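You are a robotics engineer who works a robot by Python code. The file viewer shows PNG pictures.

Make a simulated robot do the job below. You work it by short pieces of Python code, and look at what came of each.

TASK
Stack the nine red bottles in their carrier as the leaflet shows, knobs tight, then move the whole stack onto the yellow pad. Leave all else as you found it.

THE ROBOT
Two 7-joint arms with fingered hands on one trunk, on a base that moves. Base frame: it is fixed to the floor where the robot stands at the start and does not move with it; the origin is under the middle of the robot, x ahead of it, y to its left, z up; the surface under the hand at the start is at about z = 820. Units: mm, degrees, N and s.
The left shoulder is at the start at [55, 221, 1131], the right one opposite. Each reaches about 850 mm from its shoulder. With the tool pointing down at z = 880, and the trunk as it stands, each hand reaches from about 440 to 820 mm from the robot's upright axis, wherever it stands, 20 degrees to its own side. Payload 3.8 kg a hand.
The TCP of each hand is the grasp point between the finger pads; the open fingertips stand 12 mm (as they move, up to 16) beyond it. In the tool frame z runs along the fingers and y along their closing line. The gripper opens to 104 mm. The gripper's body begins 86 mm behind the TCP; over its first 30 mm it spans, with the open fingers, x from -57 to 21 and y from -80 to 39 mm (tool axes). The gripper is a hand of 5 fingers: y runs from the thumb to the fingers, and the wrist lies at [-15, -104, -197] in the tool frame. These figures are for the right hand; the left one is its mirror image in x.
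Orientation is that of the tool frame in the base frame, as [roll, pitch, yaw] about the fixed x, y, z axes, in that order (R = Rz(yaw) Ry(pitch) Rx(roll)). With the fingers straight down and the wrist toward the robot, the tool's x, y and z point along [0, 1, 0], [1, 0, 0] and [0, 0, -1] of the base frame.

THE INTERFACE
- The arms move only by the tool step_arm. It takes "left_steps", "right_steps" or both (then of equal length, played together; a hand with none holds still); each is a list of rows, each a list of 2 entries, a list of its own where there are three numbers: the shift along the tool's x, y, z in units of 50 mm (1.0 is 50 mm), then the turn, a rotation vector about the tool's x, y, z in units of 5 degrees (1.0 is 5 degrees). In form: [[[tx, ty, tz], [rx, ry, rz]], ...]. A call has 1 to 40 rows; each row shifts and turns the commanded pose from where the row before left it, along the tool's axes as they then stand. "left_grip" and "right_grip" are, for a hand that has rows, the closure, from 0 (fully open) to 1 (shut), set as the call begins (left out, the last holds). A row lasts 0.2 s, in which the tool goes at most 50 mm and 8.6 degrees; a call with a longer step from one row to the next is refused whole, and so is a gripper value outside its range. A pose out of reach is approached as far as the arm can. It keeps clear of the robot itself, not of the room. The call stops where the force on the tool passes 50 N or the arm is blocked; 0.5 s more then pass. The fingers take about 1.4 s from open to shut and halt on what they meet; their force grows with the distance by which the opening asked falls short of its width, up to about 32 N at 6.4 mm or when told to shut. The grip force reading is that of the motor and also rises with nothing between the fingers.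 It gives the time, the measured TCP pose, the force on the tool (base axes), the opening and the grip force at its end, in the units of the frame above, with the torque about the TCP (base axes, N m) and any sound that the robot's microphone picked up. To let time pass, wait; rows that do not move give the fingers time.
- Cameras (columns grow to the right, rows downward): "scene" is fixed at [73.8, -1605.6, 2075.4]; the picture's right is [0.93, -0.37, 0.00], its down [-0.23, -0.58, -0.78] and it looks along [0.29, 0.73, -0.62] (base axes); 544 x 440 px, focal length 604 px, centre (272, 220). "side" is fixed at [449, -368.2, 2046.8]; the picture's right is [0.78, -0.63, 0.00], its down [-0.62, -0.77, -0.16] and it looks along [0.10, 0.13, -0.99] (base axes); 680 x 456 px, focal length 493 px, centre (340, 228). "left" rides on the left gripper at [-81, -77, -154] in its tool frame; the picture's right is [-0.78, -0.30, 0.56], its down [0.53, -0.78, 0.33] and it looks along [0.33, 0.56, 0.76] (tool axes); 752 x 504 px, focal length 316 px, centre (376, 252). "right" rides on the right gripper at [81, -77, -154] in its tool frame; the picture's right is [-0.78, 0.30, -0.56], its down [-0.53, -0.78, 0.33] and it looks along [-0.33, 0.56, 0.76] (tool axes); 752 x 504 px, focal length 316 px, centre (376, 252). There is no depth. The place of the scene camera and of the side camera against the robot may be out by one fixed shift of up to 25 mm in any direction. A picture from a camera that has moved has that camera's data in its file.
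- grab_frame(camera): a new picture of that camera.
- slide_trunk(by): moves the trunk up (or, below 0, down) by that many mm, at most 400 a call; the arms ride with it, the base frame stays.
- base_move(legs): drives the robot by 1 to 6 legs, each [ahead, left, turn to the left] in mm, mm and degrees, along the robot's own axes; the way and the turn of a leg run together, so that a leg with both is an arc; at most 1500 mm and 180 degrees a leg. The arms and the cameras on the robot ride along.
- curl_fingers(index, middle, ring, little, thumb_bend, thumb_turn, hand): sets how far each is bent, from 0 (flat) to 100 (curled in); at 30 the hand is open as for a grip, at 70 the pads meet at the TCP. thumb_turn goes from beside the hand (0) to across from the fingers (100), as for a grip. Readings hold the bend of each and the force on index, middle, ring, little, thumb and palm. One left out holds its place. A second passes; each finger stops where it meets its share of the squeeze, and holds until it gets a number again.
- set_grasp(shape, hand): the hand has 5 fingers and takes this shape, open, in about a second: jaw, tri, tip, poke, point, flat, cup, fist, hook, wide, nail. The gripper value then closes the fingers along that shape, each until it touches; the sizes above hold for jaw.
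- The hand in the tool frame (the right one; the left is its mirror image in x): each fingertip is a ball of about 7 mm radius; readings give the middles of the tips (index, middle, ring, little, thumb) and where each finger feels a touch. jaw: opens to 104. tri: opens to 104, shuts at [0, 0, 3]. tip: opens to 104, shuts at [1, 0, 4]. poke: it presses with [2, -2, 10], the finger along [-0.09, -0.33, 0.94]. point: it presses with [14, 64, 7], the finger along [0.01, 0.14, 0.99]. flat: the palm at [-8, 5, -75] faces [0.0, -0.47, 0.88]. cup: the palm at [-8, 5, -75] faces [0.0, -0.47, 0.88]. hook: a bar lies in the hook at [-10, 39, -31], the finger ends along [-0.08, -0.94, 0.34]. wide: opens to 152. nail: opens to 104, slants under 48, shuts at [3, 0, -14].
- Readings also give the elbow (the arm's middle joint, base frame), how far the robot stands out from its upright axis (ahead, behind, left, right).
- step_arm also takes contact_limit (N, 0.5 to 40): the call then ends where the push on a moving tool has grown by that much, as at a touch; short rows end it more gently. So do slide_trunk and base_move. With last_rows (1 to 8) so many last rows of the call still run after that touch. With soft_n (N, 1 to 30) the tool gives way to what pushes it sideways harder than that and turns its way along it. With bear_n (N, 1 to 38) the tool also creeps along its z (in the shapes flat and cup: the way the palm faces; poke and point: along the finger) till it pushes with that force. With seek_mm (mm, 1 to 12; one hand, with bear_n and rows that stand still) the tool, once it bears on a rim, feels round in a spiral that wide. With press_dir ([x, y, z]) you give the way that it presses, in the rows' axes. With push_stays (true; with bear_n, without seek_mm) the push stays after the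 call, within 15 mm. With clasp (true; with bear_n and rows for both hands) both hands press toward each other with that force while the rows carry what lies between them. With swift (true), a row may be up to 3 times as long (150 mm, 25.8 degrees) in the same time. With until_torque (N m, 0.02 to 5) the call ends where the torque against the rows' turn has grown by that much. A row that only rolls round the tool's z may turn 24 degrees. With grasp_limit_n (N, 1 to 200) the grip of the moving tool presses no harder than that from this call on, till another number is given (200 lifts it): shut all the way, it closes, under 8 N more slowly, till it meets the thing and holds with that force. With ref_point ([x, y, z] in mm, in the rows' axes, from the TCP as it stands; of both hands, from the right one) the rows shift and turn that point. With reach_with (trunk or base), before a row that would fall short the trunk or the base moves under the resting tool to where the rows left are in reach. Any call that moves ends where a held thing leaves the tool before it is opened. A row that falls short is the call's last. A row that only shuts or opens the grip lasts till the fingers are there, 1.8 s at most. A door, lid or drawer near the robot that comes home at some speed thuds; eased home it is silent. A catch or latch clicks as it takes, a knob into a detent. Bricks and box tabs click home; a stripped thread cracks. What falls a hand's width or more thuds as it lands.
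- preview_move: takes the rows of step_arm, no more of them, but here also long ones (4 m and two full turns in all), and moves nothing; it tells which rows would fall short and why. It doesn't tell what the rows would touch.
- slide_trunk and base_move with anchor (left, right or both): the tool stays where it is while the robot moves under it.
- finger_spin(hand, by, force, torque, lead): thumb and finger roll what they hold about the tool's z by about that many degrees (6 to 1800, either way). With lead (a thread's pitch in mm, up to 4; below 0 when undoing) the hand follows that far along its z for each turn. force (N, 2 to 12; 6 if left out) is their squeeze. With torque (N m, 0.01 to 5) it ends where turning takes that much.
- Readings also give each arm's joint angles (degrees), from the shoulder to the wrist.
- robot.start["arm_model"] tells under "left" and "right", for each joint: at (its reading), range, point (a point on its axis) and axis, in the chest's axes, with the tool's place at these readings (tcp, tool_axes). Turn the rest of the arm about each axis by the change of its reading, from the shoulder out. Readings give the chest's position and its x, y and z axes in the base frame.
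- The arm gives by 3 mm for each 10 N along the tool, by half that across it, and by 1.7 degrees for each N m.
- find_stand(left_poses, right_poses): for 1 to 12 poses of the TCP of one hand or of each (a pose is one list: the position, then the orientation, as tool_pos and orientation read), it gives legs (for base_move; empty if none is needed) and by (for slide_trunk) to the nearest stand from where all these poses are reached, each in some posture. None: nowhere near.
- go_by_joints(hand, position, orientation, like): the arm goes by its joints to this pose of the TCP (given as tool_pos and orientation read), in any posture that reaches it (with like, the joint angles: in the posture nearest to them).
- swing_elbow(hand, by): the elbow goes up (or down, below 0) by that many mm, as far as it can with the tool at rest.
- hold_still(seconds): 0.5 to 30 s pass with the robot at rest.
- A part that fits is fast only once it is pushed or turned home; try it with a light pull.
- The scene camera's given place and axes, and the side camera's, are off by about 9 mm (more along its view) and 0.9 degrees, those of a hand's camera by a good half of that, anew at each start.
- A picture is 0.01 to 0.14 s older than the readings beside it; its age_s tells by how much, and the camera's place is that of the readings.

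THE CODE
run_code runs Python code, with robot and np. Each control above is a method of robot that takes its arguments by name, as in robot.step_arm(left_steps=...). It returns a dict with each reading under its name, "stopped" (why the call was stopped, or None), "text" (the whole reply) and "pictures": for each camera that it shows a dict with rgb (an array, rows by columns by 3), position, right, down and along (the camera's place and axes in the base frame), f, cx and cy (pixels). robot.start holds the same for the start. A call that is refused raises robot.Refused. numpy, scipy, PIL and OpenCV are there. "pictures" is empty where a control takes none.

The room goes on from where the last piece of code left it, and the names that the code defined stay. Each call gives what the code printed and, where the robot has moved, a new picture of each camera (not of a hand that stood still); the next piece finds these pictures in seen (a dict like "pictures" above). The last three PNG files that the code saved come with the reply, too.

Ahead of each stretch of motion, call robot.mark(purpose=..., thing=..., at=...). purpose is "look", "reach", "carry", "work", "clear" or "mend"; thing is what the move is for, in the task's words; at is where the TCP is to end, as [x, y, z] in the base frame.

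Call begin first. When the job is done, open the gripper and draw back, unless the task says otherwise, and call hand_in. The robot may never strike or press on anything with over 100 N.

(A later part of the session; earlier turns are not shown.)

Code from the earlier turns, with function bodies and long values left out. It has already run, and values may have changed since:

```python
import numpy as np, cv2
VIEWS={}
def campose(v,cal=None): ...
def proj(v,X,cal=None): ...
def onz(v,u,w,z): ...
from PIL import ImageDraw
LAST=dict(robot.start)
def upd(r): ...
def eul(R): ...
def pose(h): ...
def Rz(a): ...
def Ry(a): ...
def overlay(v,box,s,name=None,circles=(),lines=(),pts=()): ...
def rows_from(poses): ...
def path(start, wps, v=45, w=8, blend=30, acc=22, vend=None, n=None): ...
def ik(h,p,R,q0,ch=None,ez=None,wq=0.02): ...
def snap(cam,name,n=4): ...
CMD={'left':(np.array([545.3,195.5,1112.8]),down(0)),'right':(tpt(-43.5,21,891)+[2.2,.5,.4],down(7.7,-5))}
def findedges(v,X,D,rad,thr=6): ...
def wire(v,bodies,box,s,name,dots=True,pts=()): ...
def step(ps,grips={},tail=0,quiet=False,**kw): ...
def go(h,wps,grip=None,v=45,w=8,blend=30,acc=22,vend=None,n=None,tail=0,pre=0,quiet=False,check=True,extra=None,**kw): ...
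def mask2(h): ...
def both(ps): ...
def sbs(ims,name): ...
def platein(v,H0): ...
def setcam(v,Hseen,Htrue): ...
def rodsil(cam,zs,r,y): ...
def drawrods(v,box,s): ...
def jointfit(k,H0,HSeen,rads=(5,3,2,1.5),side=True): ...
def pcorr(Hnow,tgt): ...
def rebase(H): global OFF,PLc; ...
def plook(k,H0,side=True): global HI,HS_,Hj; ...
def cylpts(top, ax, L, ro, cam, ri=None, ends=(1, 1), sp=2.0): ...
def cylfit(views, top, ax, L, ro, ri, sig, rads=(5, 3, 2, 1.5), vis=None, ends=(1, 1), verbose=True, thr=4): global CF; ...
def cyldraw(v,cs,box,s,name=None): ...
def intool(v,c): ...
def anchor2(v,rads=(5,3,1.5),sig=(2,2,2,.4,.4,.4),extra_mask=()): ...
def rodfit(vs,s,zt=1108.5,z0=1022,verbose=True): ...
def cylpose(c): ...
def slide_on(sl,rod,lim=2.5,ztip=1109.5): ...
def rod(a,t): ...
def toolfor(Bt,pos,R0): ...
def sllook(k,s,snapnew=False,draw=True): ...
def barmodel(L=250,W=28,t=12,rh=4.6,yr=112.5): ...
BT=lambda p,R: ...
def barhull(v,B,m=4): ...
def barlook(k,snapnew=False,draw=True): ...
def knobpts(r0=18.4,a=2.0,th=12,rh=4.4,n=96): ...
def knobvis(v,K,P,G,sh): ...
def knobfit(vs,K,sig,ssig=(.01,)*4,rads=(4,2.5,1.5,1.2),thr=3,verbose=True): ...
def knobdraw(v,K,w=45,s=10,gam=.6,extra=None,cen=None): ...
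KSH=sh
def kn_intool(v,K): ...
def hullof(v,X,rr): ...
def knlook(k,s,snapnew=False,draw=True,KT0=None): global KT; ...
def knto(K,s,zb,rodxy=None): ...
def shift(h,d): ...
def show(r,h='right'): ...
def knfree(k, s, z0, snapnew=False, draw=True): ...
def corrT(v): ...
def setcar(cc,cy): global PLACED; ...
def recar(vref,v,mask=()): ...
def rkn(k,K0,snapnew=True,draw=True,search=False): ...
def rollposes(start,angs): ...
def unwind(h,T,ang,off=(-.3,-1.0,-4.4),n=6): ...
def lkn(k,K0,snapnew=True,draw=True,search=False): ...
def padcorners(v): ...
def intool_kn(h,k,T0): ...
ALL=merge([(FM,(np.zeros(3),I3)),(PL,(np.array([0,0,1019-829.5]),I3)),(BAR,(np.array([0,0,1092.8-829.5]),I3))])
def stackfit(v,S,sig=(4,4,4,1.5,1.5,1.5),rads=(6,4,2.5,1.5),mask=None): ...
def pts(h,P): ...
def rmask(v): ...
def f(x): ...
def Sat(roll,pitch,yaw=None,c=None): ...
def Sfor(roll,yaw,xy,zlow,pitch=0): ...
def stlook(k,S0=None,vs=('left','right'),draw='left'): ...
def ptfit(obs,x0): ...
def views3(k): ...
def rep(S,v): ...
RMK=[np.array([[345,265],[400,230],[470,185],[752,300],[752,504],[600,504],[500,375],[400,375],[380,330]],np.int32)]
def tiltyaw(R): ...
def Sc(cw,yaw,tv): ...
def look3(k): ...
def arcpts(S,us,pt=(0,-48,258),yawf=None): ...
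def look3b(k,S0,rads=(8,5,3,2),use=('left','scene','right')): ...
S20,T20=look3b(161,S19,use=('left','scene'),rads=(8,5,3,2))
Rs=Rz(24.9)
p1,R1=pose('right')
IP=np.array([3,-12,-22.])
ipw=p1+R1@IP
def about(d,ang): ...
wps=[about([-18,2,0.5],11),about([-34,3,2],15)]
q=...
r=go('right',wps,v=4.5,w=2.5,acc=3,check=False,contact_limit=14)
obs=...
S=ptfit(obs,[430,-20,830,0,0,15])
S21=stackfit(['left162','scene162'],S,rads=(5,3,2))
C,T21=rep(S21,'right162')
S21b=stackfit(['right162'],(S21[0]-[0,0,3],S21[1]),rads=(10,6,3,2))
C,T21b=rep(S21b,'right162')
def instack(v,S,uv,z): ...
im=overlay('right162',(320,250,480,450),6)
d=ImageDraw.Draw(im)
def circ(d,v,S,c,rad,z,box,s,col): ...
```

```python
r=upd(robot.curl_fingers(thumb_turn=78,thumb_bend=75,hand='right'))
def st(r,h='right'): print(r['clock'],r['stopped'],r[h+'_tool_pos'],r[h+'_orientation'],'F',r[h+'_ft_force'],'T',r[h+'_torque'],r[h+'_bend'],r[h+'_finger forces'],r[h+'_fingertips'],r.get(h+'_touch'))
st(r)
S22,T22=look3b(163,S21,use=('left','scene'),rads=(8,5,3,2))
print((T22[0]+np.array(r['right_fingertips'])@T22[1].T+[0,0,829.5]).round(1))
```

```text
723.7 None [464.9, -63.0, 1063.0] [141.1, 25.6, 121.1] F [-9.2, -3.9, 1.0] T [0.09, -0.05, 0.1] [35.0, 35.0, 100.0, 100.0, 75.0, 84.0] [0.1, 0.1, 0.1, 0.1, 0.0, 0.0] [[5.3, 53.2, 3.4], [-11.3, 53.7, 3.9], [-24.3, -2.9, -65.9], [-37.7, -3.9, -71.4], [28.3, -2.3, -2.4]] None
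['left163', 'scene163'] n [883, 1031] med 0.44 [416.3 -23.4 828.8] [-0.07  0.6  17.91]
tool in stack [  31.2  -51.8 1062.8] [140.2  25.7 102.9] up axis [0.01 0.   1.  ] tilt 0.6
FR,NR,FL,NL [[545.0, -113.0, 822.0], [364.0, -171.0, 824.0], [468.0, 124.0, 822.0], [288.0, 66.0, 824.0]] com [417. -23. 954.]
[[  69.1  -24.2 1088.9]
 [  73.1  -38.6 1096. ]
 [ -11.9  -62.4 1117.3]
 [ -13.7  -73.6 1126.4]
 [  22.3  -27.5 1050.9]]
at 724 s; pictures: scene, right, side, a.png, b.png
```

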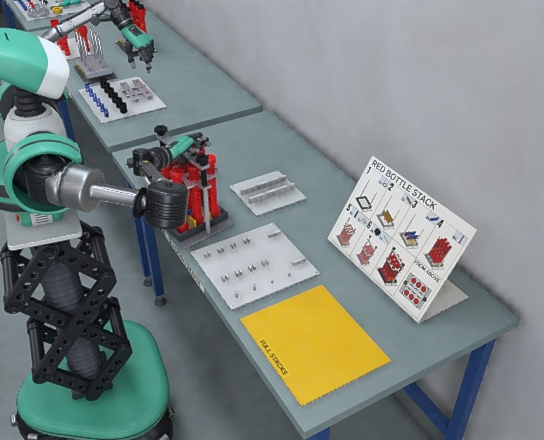

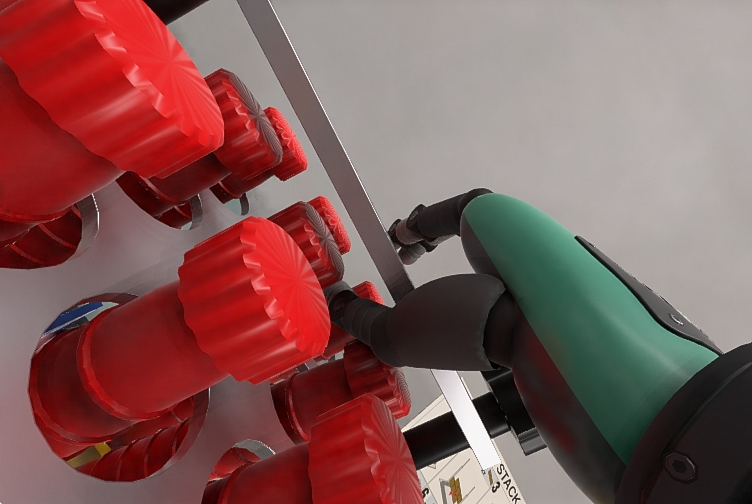

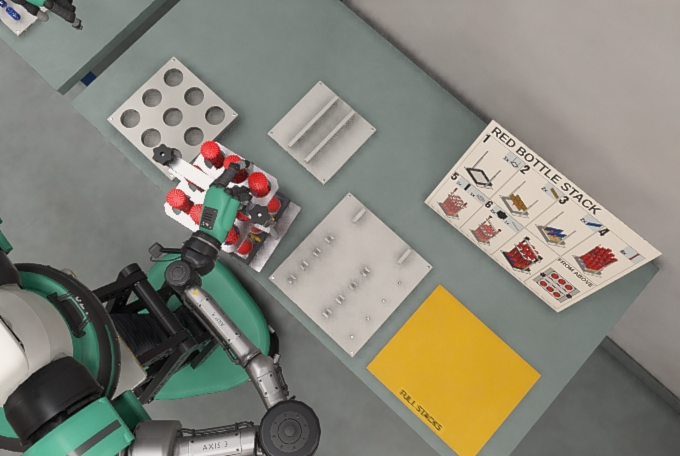

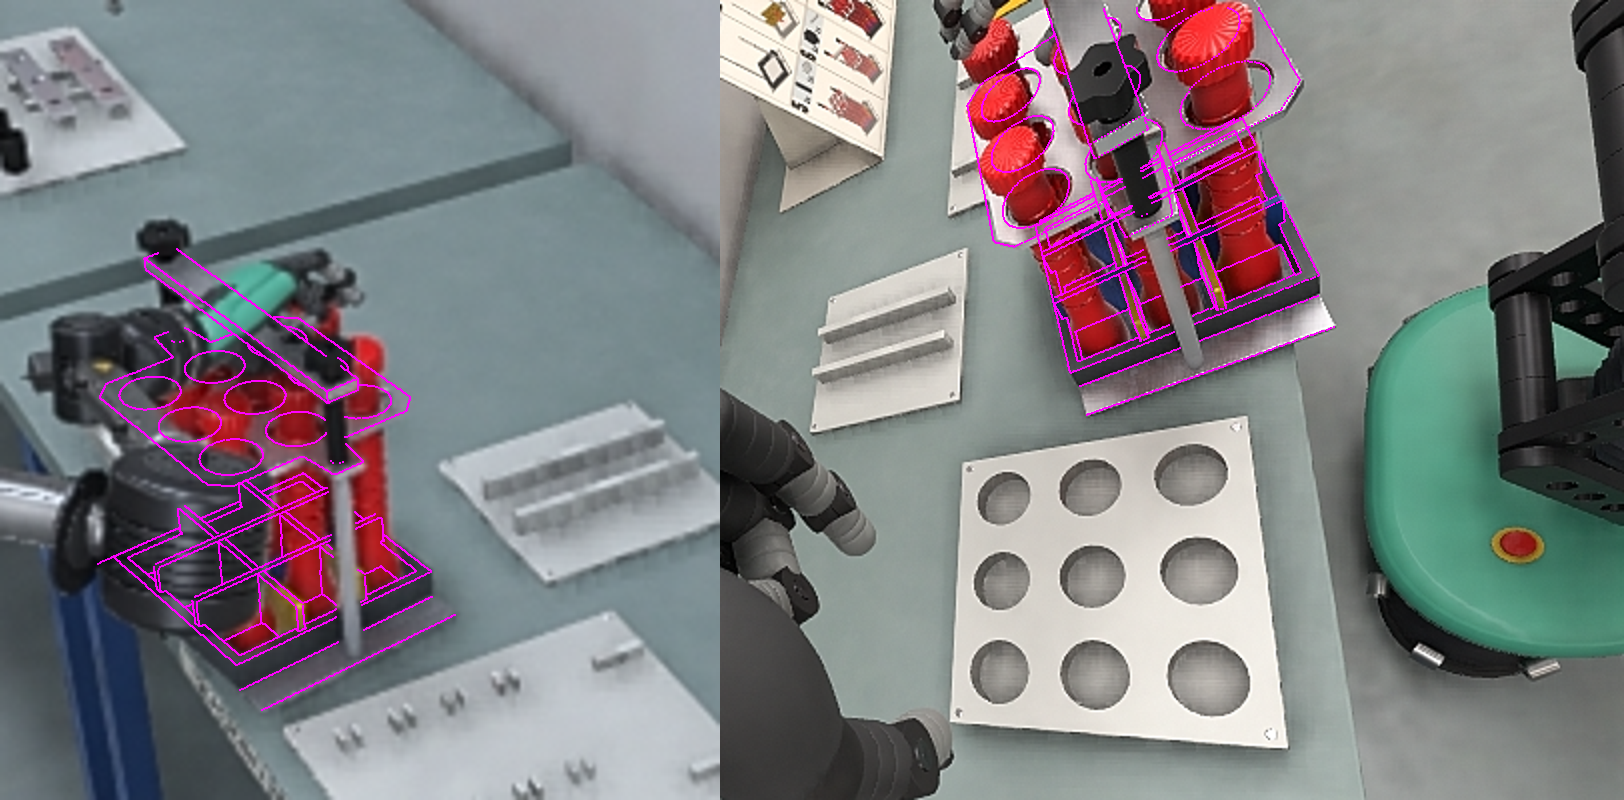

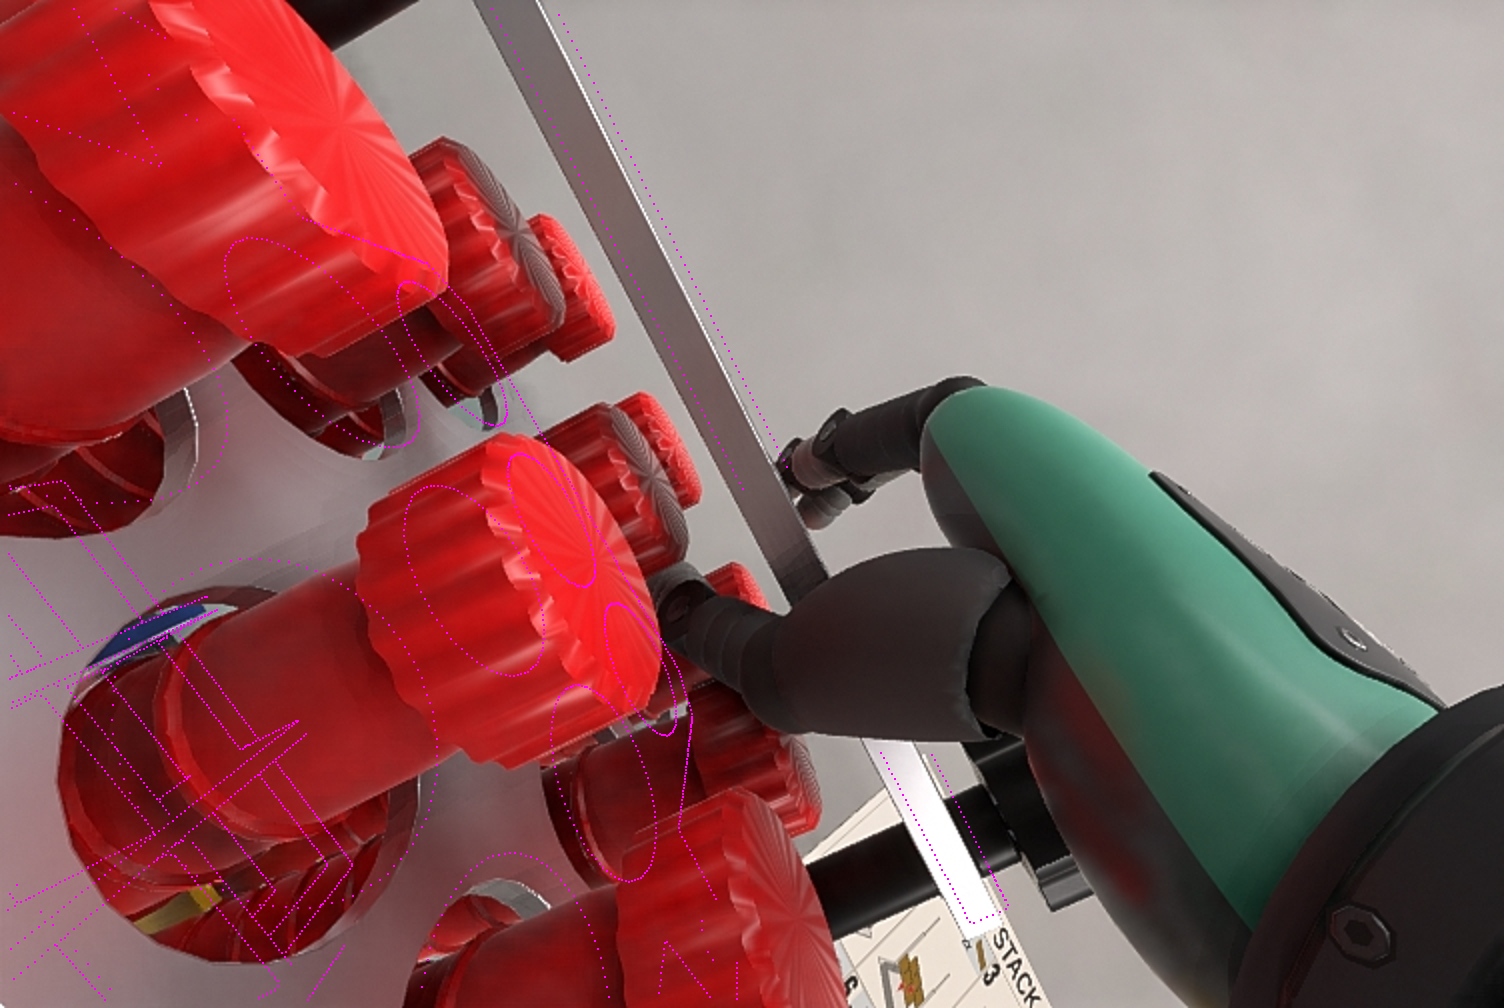

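```python
r=upd(robot.hold_still(seconds=0.5)); st(r)
S23,T23=look3b(164,S22,use=('left','scene'),rads=(5,3,2))
S23b=stackfit(['right164'],(S23[0]-[2,0,3],S23[1]),rads=(10,6,3,2)); C,T23b=rep(S23b,'right164')
print((T23b[0]+np.array(r['right_fingertips'])@T23b[1].T+[0,0,829.5]).round(1))
wire('right164',[(ALL,S23b)],(0,0,752,504),2,'b.png')
snap('side','side164',1); sbs([overlay('side164',(150,120,320,290),5),overlay('scene164',(130,100,270,260),5)],'c.png');
```

```text
727.7 None [465.0, -63.0, 1063.2] [141.1, 25.5, 121.2] F [-4.7, -0.3, 0.0] T [-0.03, -0.08, -0.02] [35.0, 35.0, 100.0, 100.0, 76.0, 84.0] [0.1, 0.0, 0.1, 0.1, 0.0, 0.1] [[5.3, 53.2, 3.4], [-11.3, 53.7, 3.9], [-24.3, -2.9, -65.9], [-37.7, -3.9, -71.4], [26.6, -1.9, -2.4]] None
['left164', 'scene164'] n [933, 1042] med 0.45 [416.7 -23.7 828.3] [-0.1  -0.01 18.42]
tool in stack [  33.1  -51.9 1063.1] [140.9  25.6 102.7] up axis [-0.  0.  1.] tilt 0.1
FR,NR,FL,NL [[546.0, -112.0, 823.0], [366.0, -172.0, 823.0], [468.0, 124.0, 823.0], [287.0, 64.0, 823.0]] com [417. -23. 953.]
['right164'] n [161] med 0.66 [408.5 -26.5 826.4] [ 0.04  1.77 18.62]
tool in stack [  34.3  -51.4 1066.2] [139.   26.1 101.7] up axis [0.03 0.01 1.  ] tilt 1.8
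FR,NR,FL,NL [[538.0, -114.0, 818.0], [358.0, -175.0, 824.0], [459.0, 122.0, 818.0], [279.0, 61.0, 824.0]] com [412. -25. 951.]
[[  72.   -24.2 1092.9]
 [  75.7  -38.7 1100.2]
 [ -10.   -61.4 1119.9]
 [ -12.1  -72.5 1128.9]
 [  26.5  -28.3 1055. ]]
at 731 s; pictures: scene, side, a.png, b.png, c.png
```

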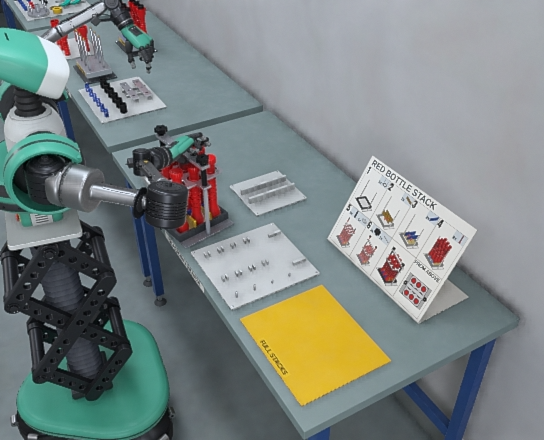

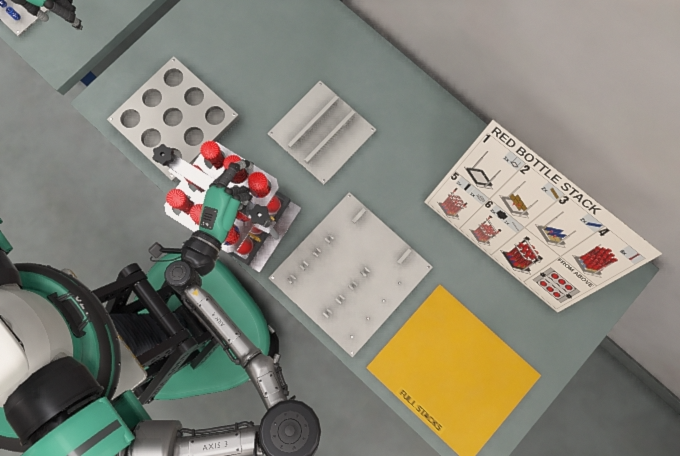

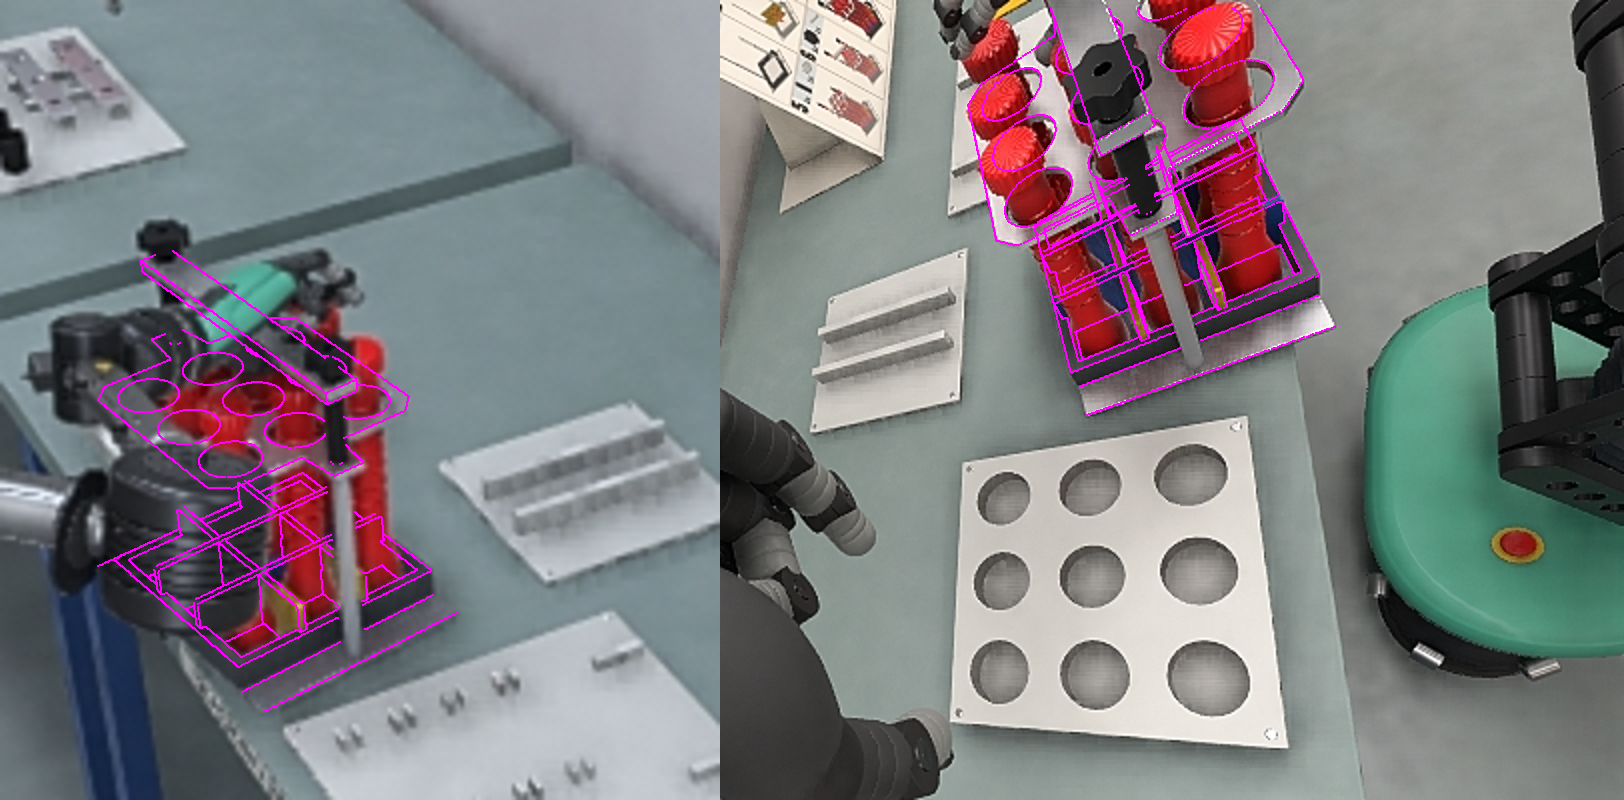

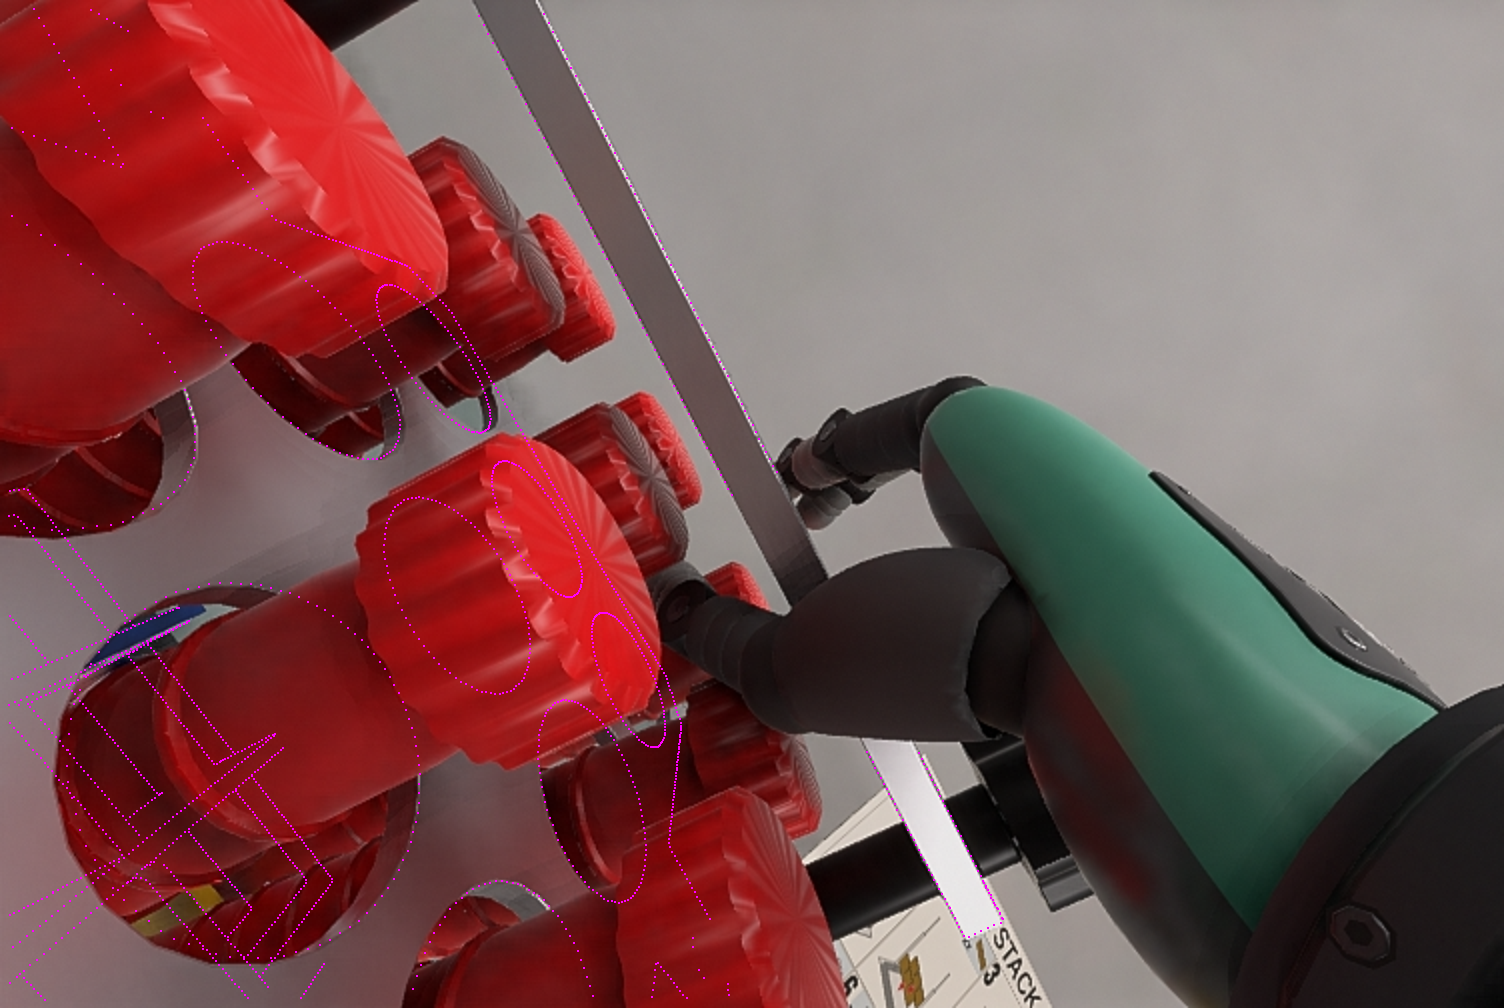

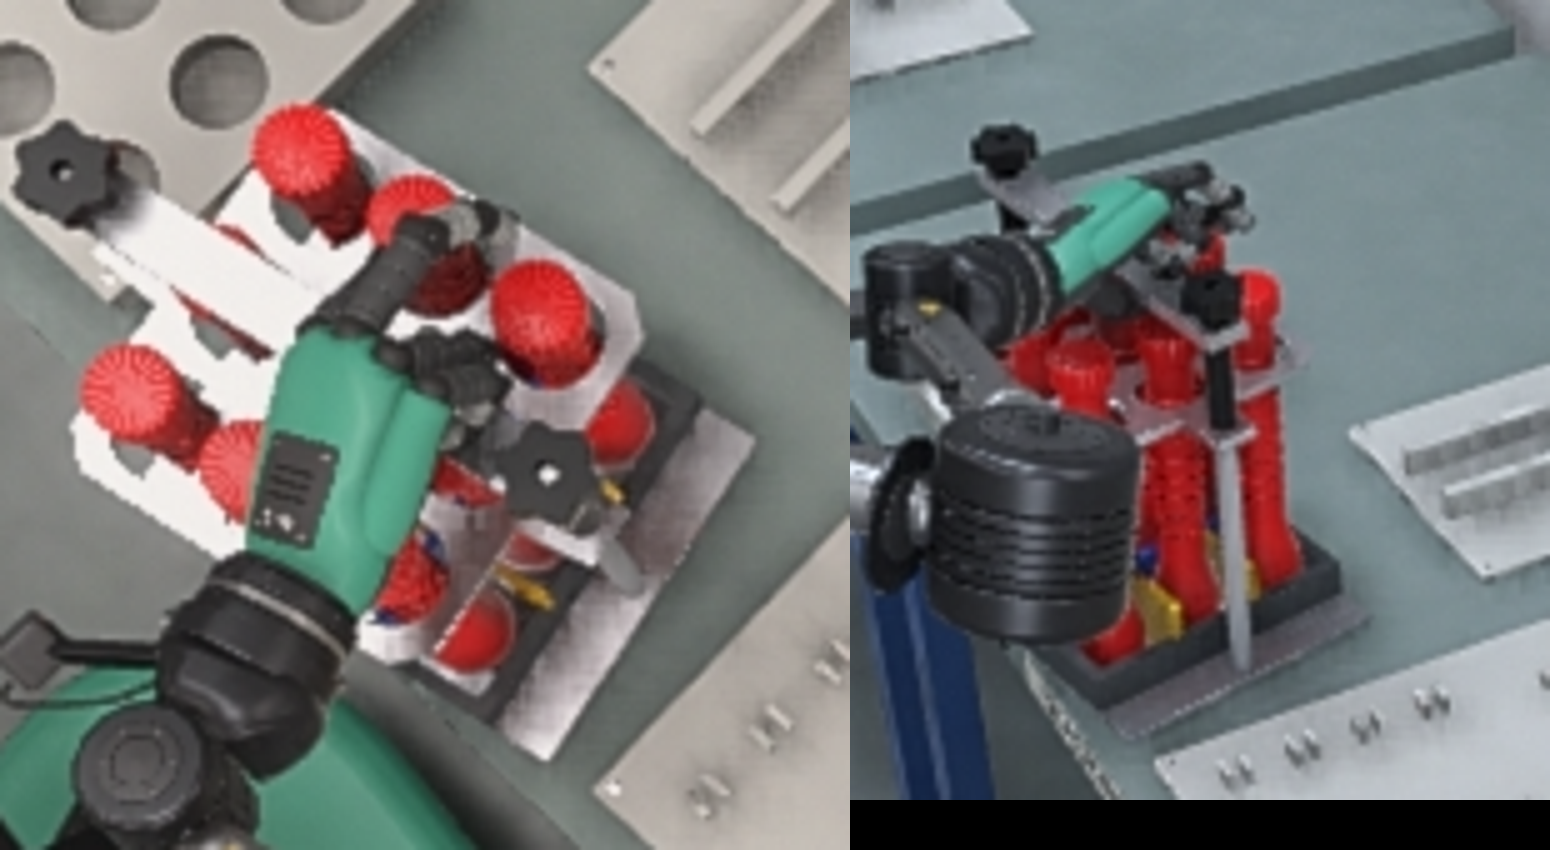

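```python
Rs=Rz(18.4); p1,R1=pose('right')
wps=[(p1+Rs@[-20,0,7],R1),(p1+Rs@[-46,0,17],R1),(p1+Rs@[-57,0,32],R1)]
q=np.array(LAST['right_joint angles'])
for w in wps:
    q,e=ik('right',w[0],w[1],q); print(q.round(0),round(e,1))
ps=path(CMD['right'],wps,5,2.5,10,3)
pv=robot.preview_move(right_steps=rows_from(ps)); print(pv['text'][:400])
if 'short' not in pv['text'] or 'no row' in pv['text'].lower():
    r=step({'right':ps},{},contact_limit=9); st(r)
    S24,T24=look3b(165,S23,use=('left','scene'),rads=(8,5,3,2))
    print((T24[0]+np.array(r['right_fingertips'])@T24[1].T+[0,0,829.5]).round(1))
```

```text
[  88.   42. -107.  137.   -7.  -71.   71.] 0.0
[  89.   44. -107.  142.   -7.  -74.   70.] 0.0
[-15. -14. -34. 144. -11. -57. -40.] 6.5
right hand would fall short: row 15 (row 15: joint 4 at its end (1 is at the shoulder); short by 6.0 mm and 0.0 degrees; the last pose is in reach with the trunk moved by 50.0 mm; with reach_with the robot looks for a place from which the rows are in reach)
right fingertips at the last pose, as now bent (base frame): [[440.0, -44.0, 1119.0], [447.0, -56.0, 1126.0], [375.0, -105.0, 1150.0], [377.0,
at 734 s; pictures: scene, side
```

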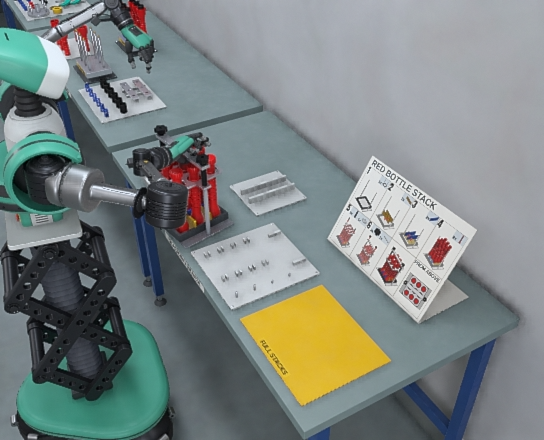

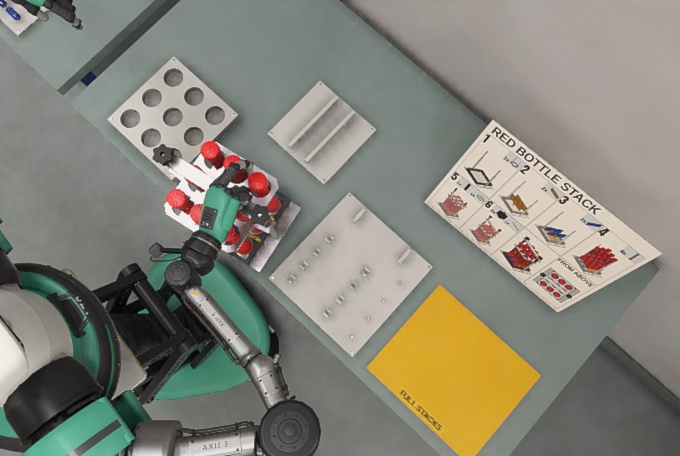

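```python
TT=np.array([26.6,-1.9,-2.4]); tw=p1+R1@TT
def about2(d,ang): 
    R=Rs@Ry(ang)@Rs.T@R1; return (tw+Rs@np.array(d,float)-R@TT,R)
wps=[about2([-22,0,5],3),about2([-47,0,15],9),about2([-58,0,34],15)]
q=np.array(LAST['right_joint angles'])
for w in wps:
    q,e=ik('right',w[0],w[1],q); print(q.round(0),round(e,1), (Rs.T@(w[0]+w[1]@[5.3,53.2,3.4]-S23[0])+[0,0,832]).round(0))
ps=path(CMD['right'],wps,5,2.5,10,3)
pv=robot.preview_move(right_steps=rows_from(ps)); print(pv['text'][:300])
if 'would fall short' not in pv['text']:
    r=step({'right':ps},{},contact_limit=9); st(r)
    S24,T24=look3b(165,S23,use=('left','scene'),rads=(8,5,3,2))
    print((T24[0]+np.array(r['right_fingertips'])@T24[1].T+[0,0,829.5]).round(1))
```

```text
[  90.   42. -106.  137.   -2.  -70.   70.] 0.0 [  52.  -25. 1095.]
[  93.   43. -103.  141.   10.  -71.   67.] 0.0 [  30.  -25. 1100.]
[ 97.  44. -99. 141.  25. -71.  63.] 0.0 [  22.  -25. 1113.]
every row is in reach
right fingertips at the last pose, as now bent (base frame): [[446.0, -42.0, 1108.0], [455.0, -53.0, 1114.0], [391.0, -99.0, 1158.0], [395.0, -110.0, 1167.0], [395.0, -61.0, 1084.0]]
t 740.3 stopped: None
right [412.4, -80.5, 1093.0] [156.5, 21.1, 127.4] F [0.1, 0.4, -0.6] T [-0.03, -0.01, -0.05] gap 42.7 ff [0.0, 0.0, 0.0, 0.1, 0.0, 0.0] err [ 0.   0.  -1.7] rows 16 q [ 97  44 -99 142  24 -71  63]
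740.3 None [412.4, -80.5, 1093.0] [156.5, 21.1, 127.4] F [0.1, 0.4, -0.6] T [-0.03, -0.01, -0.05] [35.0, 35.0, 100.0, 100.0, 77.0, 84.0] [0.0, 0.0, 0.0, 0.1, 0.0, 0.0] [[5.3, 53.2, 3.4], [-11.3, 53.7, 3.9], [-24.3, -2.9, -65.9], [-37.7, -3.9, -71.4], [27.7, -0.7, -2.2]] None
['left165', 'scene165'] n [970, 855] med 0.37 [418.  -24.5 829.3] [-0.22 -0.35 18.45]
tool in stack [ -22.3  -52.  1093.9] [156.8  20.9 109.1] up axis [-0.01  0.    1.  ] tilt 0.4
FR,NR,FL,NL [[548.0, -113.0, 825.0], [367.0, -173.0, 824.0], [469.0, 124.0, 824.0], [289.0, 64.0, 823.0]] com [417. -24. 954.]
[[  21.5  -24.9 1108.7]
 [  27.2  -39.4 1114.3]
 [ -48.8  -62.8 1158.1]
 [ -48.2  -74.  1167.2]
 [ -32.4  -27.5 1085.6]]
at 740 s; pictures: scene, right, side, a.png, b.png
```

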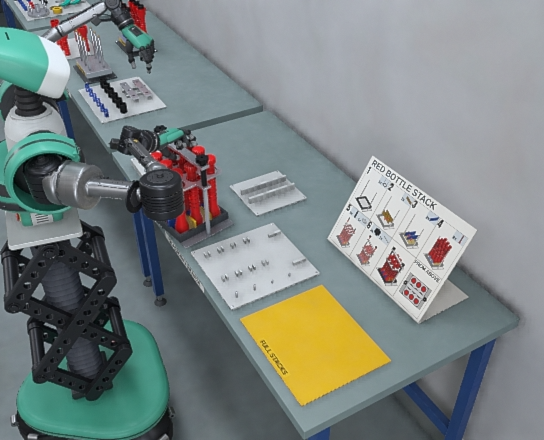

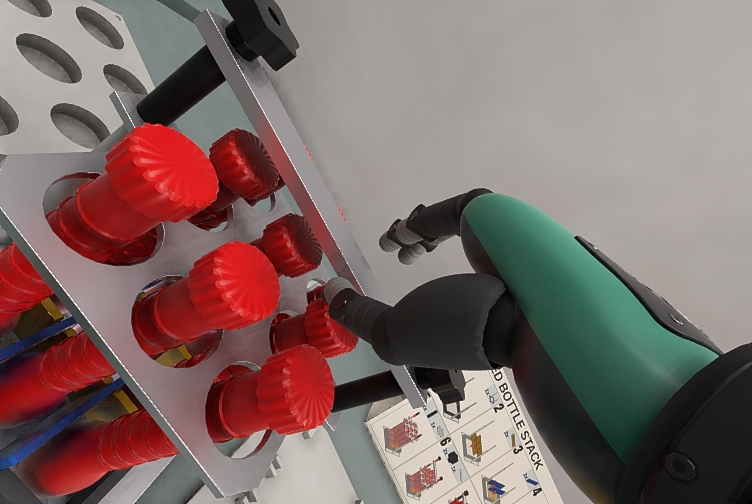

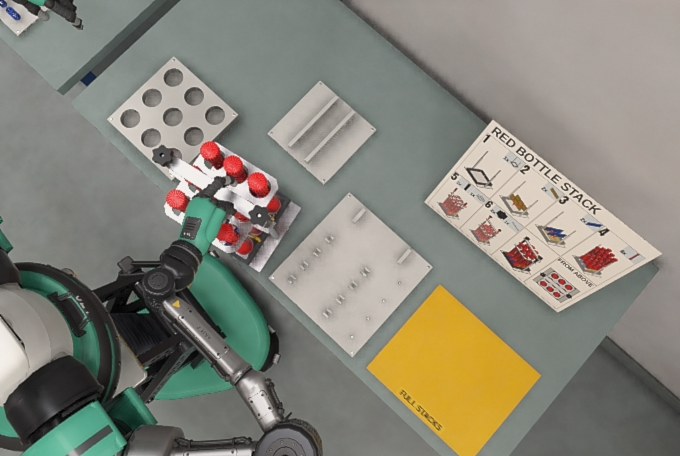

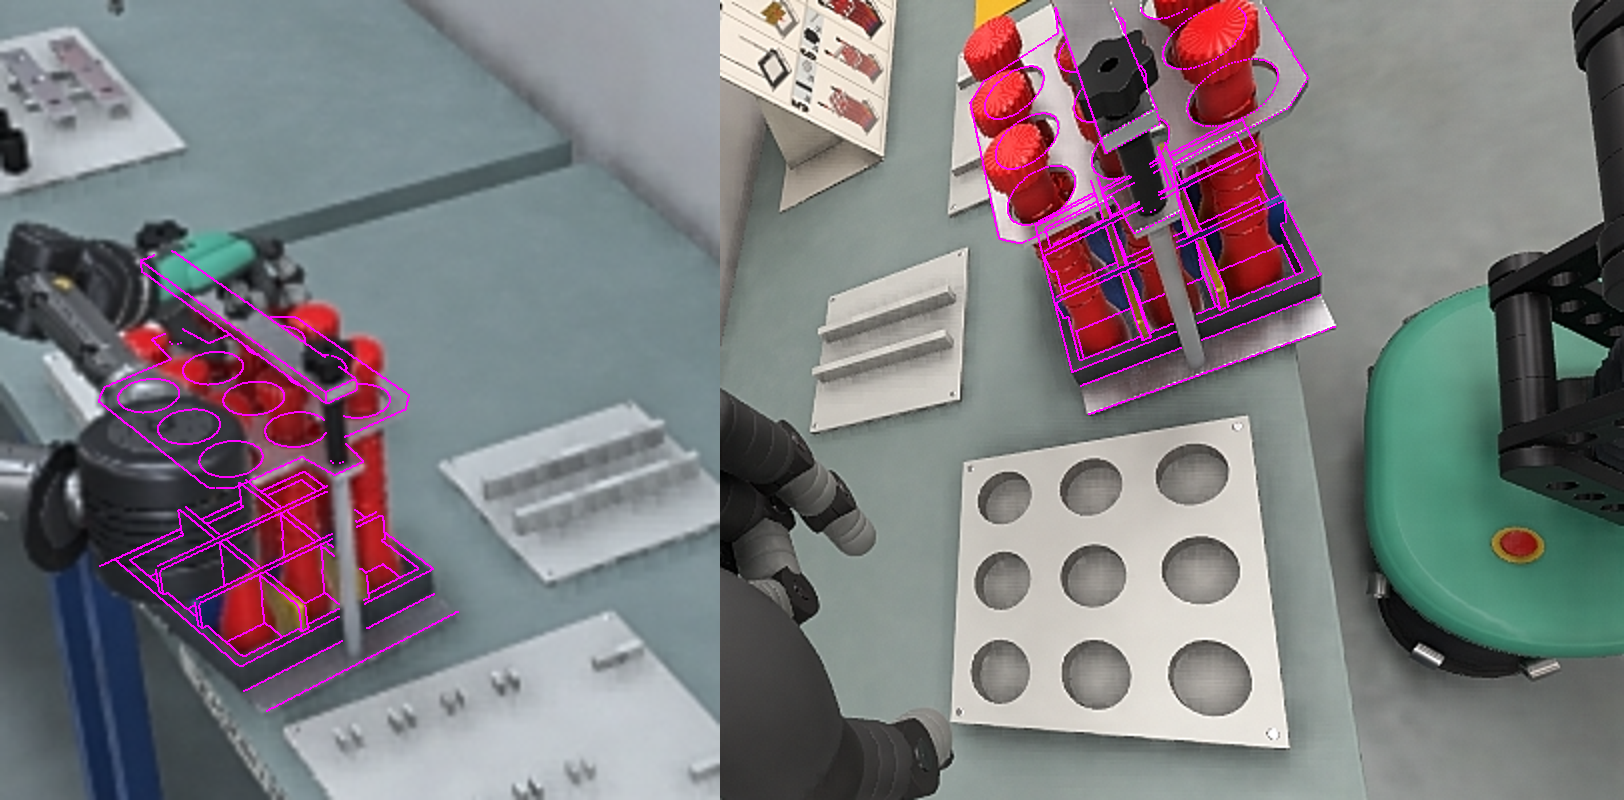

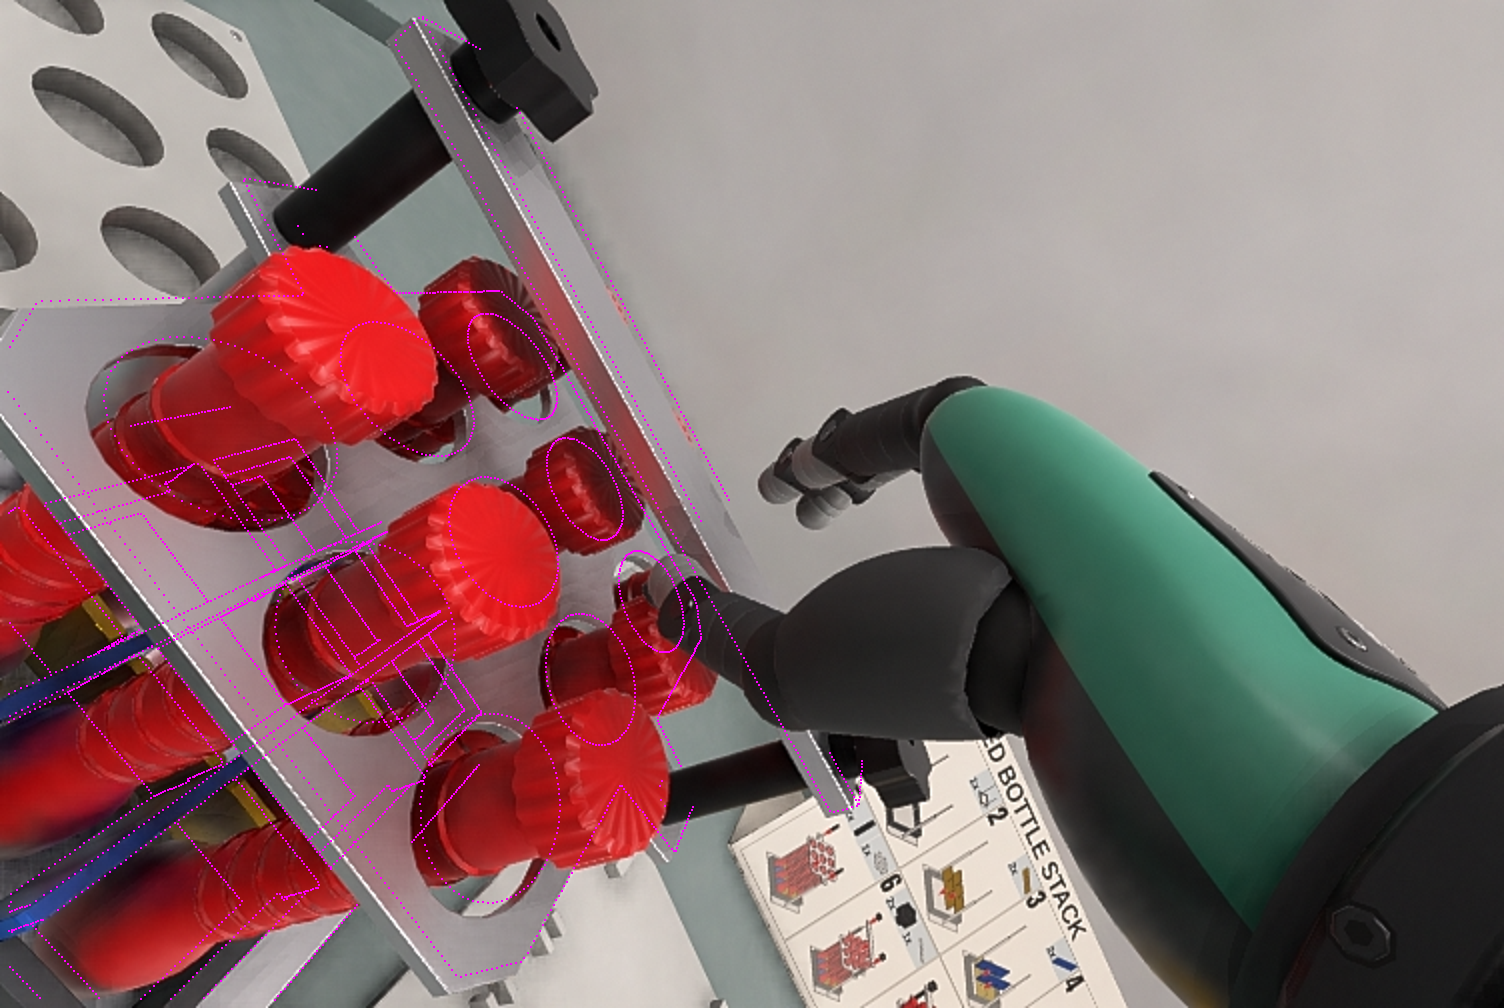

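```python
for c in('side','left','right','scene'): snap(c,f'{c}166',4)
VIEWS['left166']['mask']=mask2('left')[:1]; VIEWS['scene166']['mask']=[]; VIEWS['right166']['mask']=RMK; VIEWS['side166']['mask']=[]
S25=stackfit(['left166','scene166'],S24,rads=(3,2,1.5))
def knobyaw(v,S,s,sig=(3,3,.5,.2,.2,8),rad=3):
    top=S[0]+S[1]@[0,s*112.5,288]; y0=eul(S[1])[2]; out=[]
    for a in range(0,60,10):
        K,_=knobfit([v],(top,Rz(y0+a)),sig,rads=(rad*2,rad,1.5,1.2),verbose=False)
        P,D,G=knobpts(*KSH); i=np.where(knobvis(v,K,P,G,KSH))[0]
        e,n,g=findedges(v,K[0]+P[i]@K[1].T,D[i]@K[1].T,3,3); d=np.abs(((proj(v,K[0]+P[i]@K[1].T)-e)*n).sum(1)); out.append((np.where(g,np.minimum(d,2),2).mean(),(eul(K[1])[2]-y0)%60,K))
    out.sort(key=lambda t:t[0]); print(v,s,[(round(a,2),round(b,1)) for a,b,_ in out],(S[1].T@(out[0][2][0]-S[0])).round(1)); return out[0][2]
KL=knobyaw('left166',S25,1); KLs=knobyaw('side166',S25,1,rad=2); KRs=knobyaw('side166',S25,-1,rad=2)
sbs([knobdraw('left166',KL,40,7),knobdraw('side166',KLs,20,14),knobdraw('side166',KRs,20,14)],'a.png')
overlay('side166',(150,120,320,290),6).save('b.png')
```

```text
['left166', 'scene166'] n [956, 770] med 0.32 [418.  -24.5 829.2] [-0.21 -0.38 18.47]
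left166 1 [(np.float64(0.44), np.float64(32.7)), (np.float64(0.44), np.float64(32.6)), (np.float64(0.46), np.float64(32.4)), (np.float64(0.46), np.float64(32.3)), (np.float64(0.47), np.float64(32.0)), (np.float64(1.32), np.float64(57.2))] [  0.2 112.2 287.9]
side166 1 [(np.float64(0.42), np.float64(32.7)), (np.float64(0.43), np.float64(31.8)), (np.float64(0.43), np.float64(32.4)), (np.float64(0.43), np.float64(32.2)), (np.float64(0.43), np.float64(32.1)), (np.float64(1.0), np.float64(52.9))] [ -1.2 111.4 288. ]
side166 -1 [(np.float64(0.43), np.float64(47.3)), (np.float64(0.43), np.float64(47.5)), (np.float64(0.43), np.float64(47.9)), (np.float64(0.43), np.float64(47.7)), (np.float64(0.44), np.float64(48.3)), (np.float64(0.47), np.float64(45.2))] [  -0.5 -114.6  287.9]
at 740 s; pictures: a.png, b.png
```

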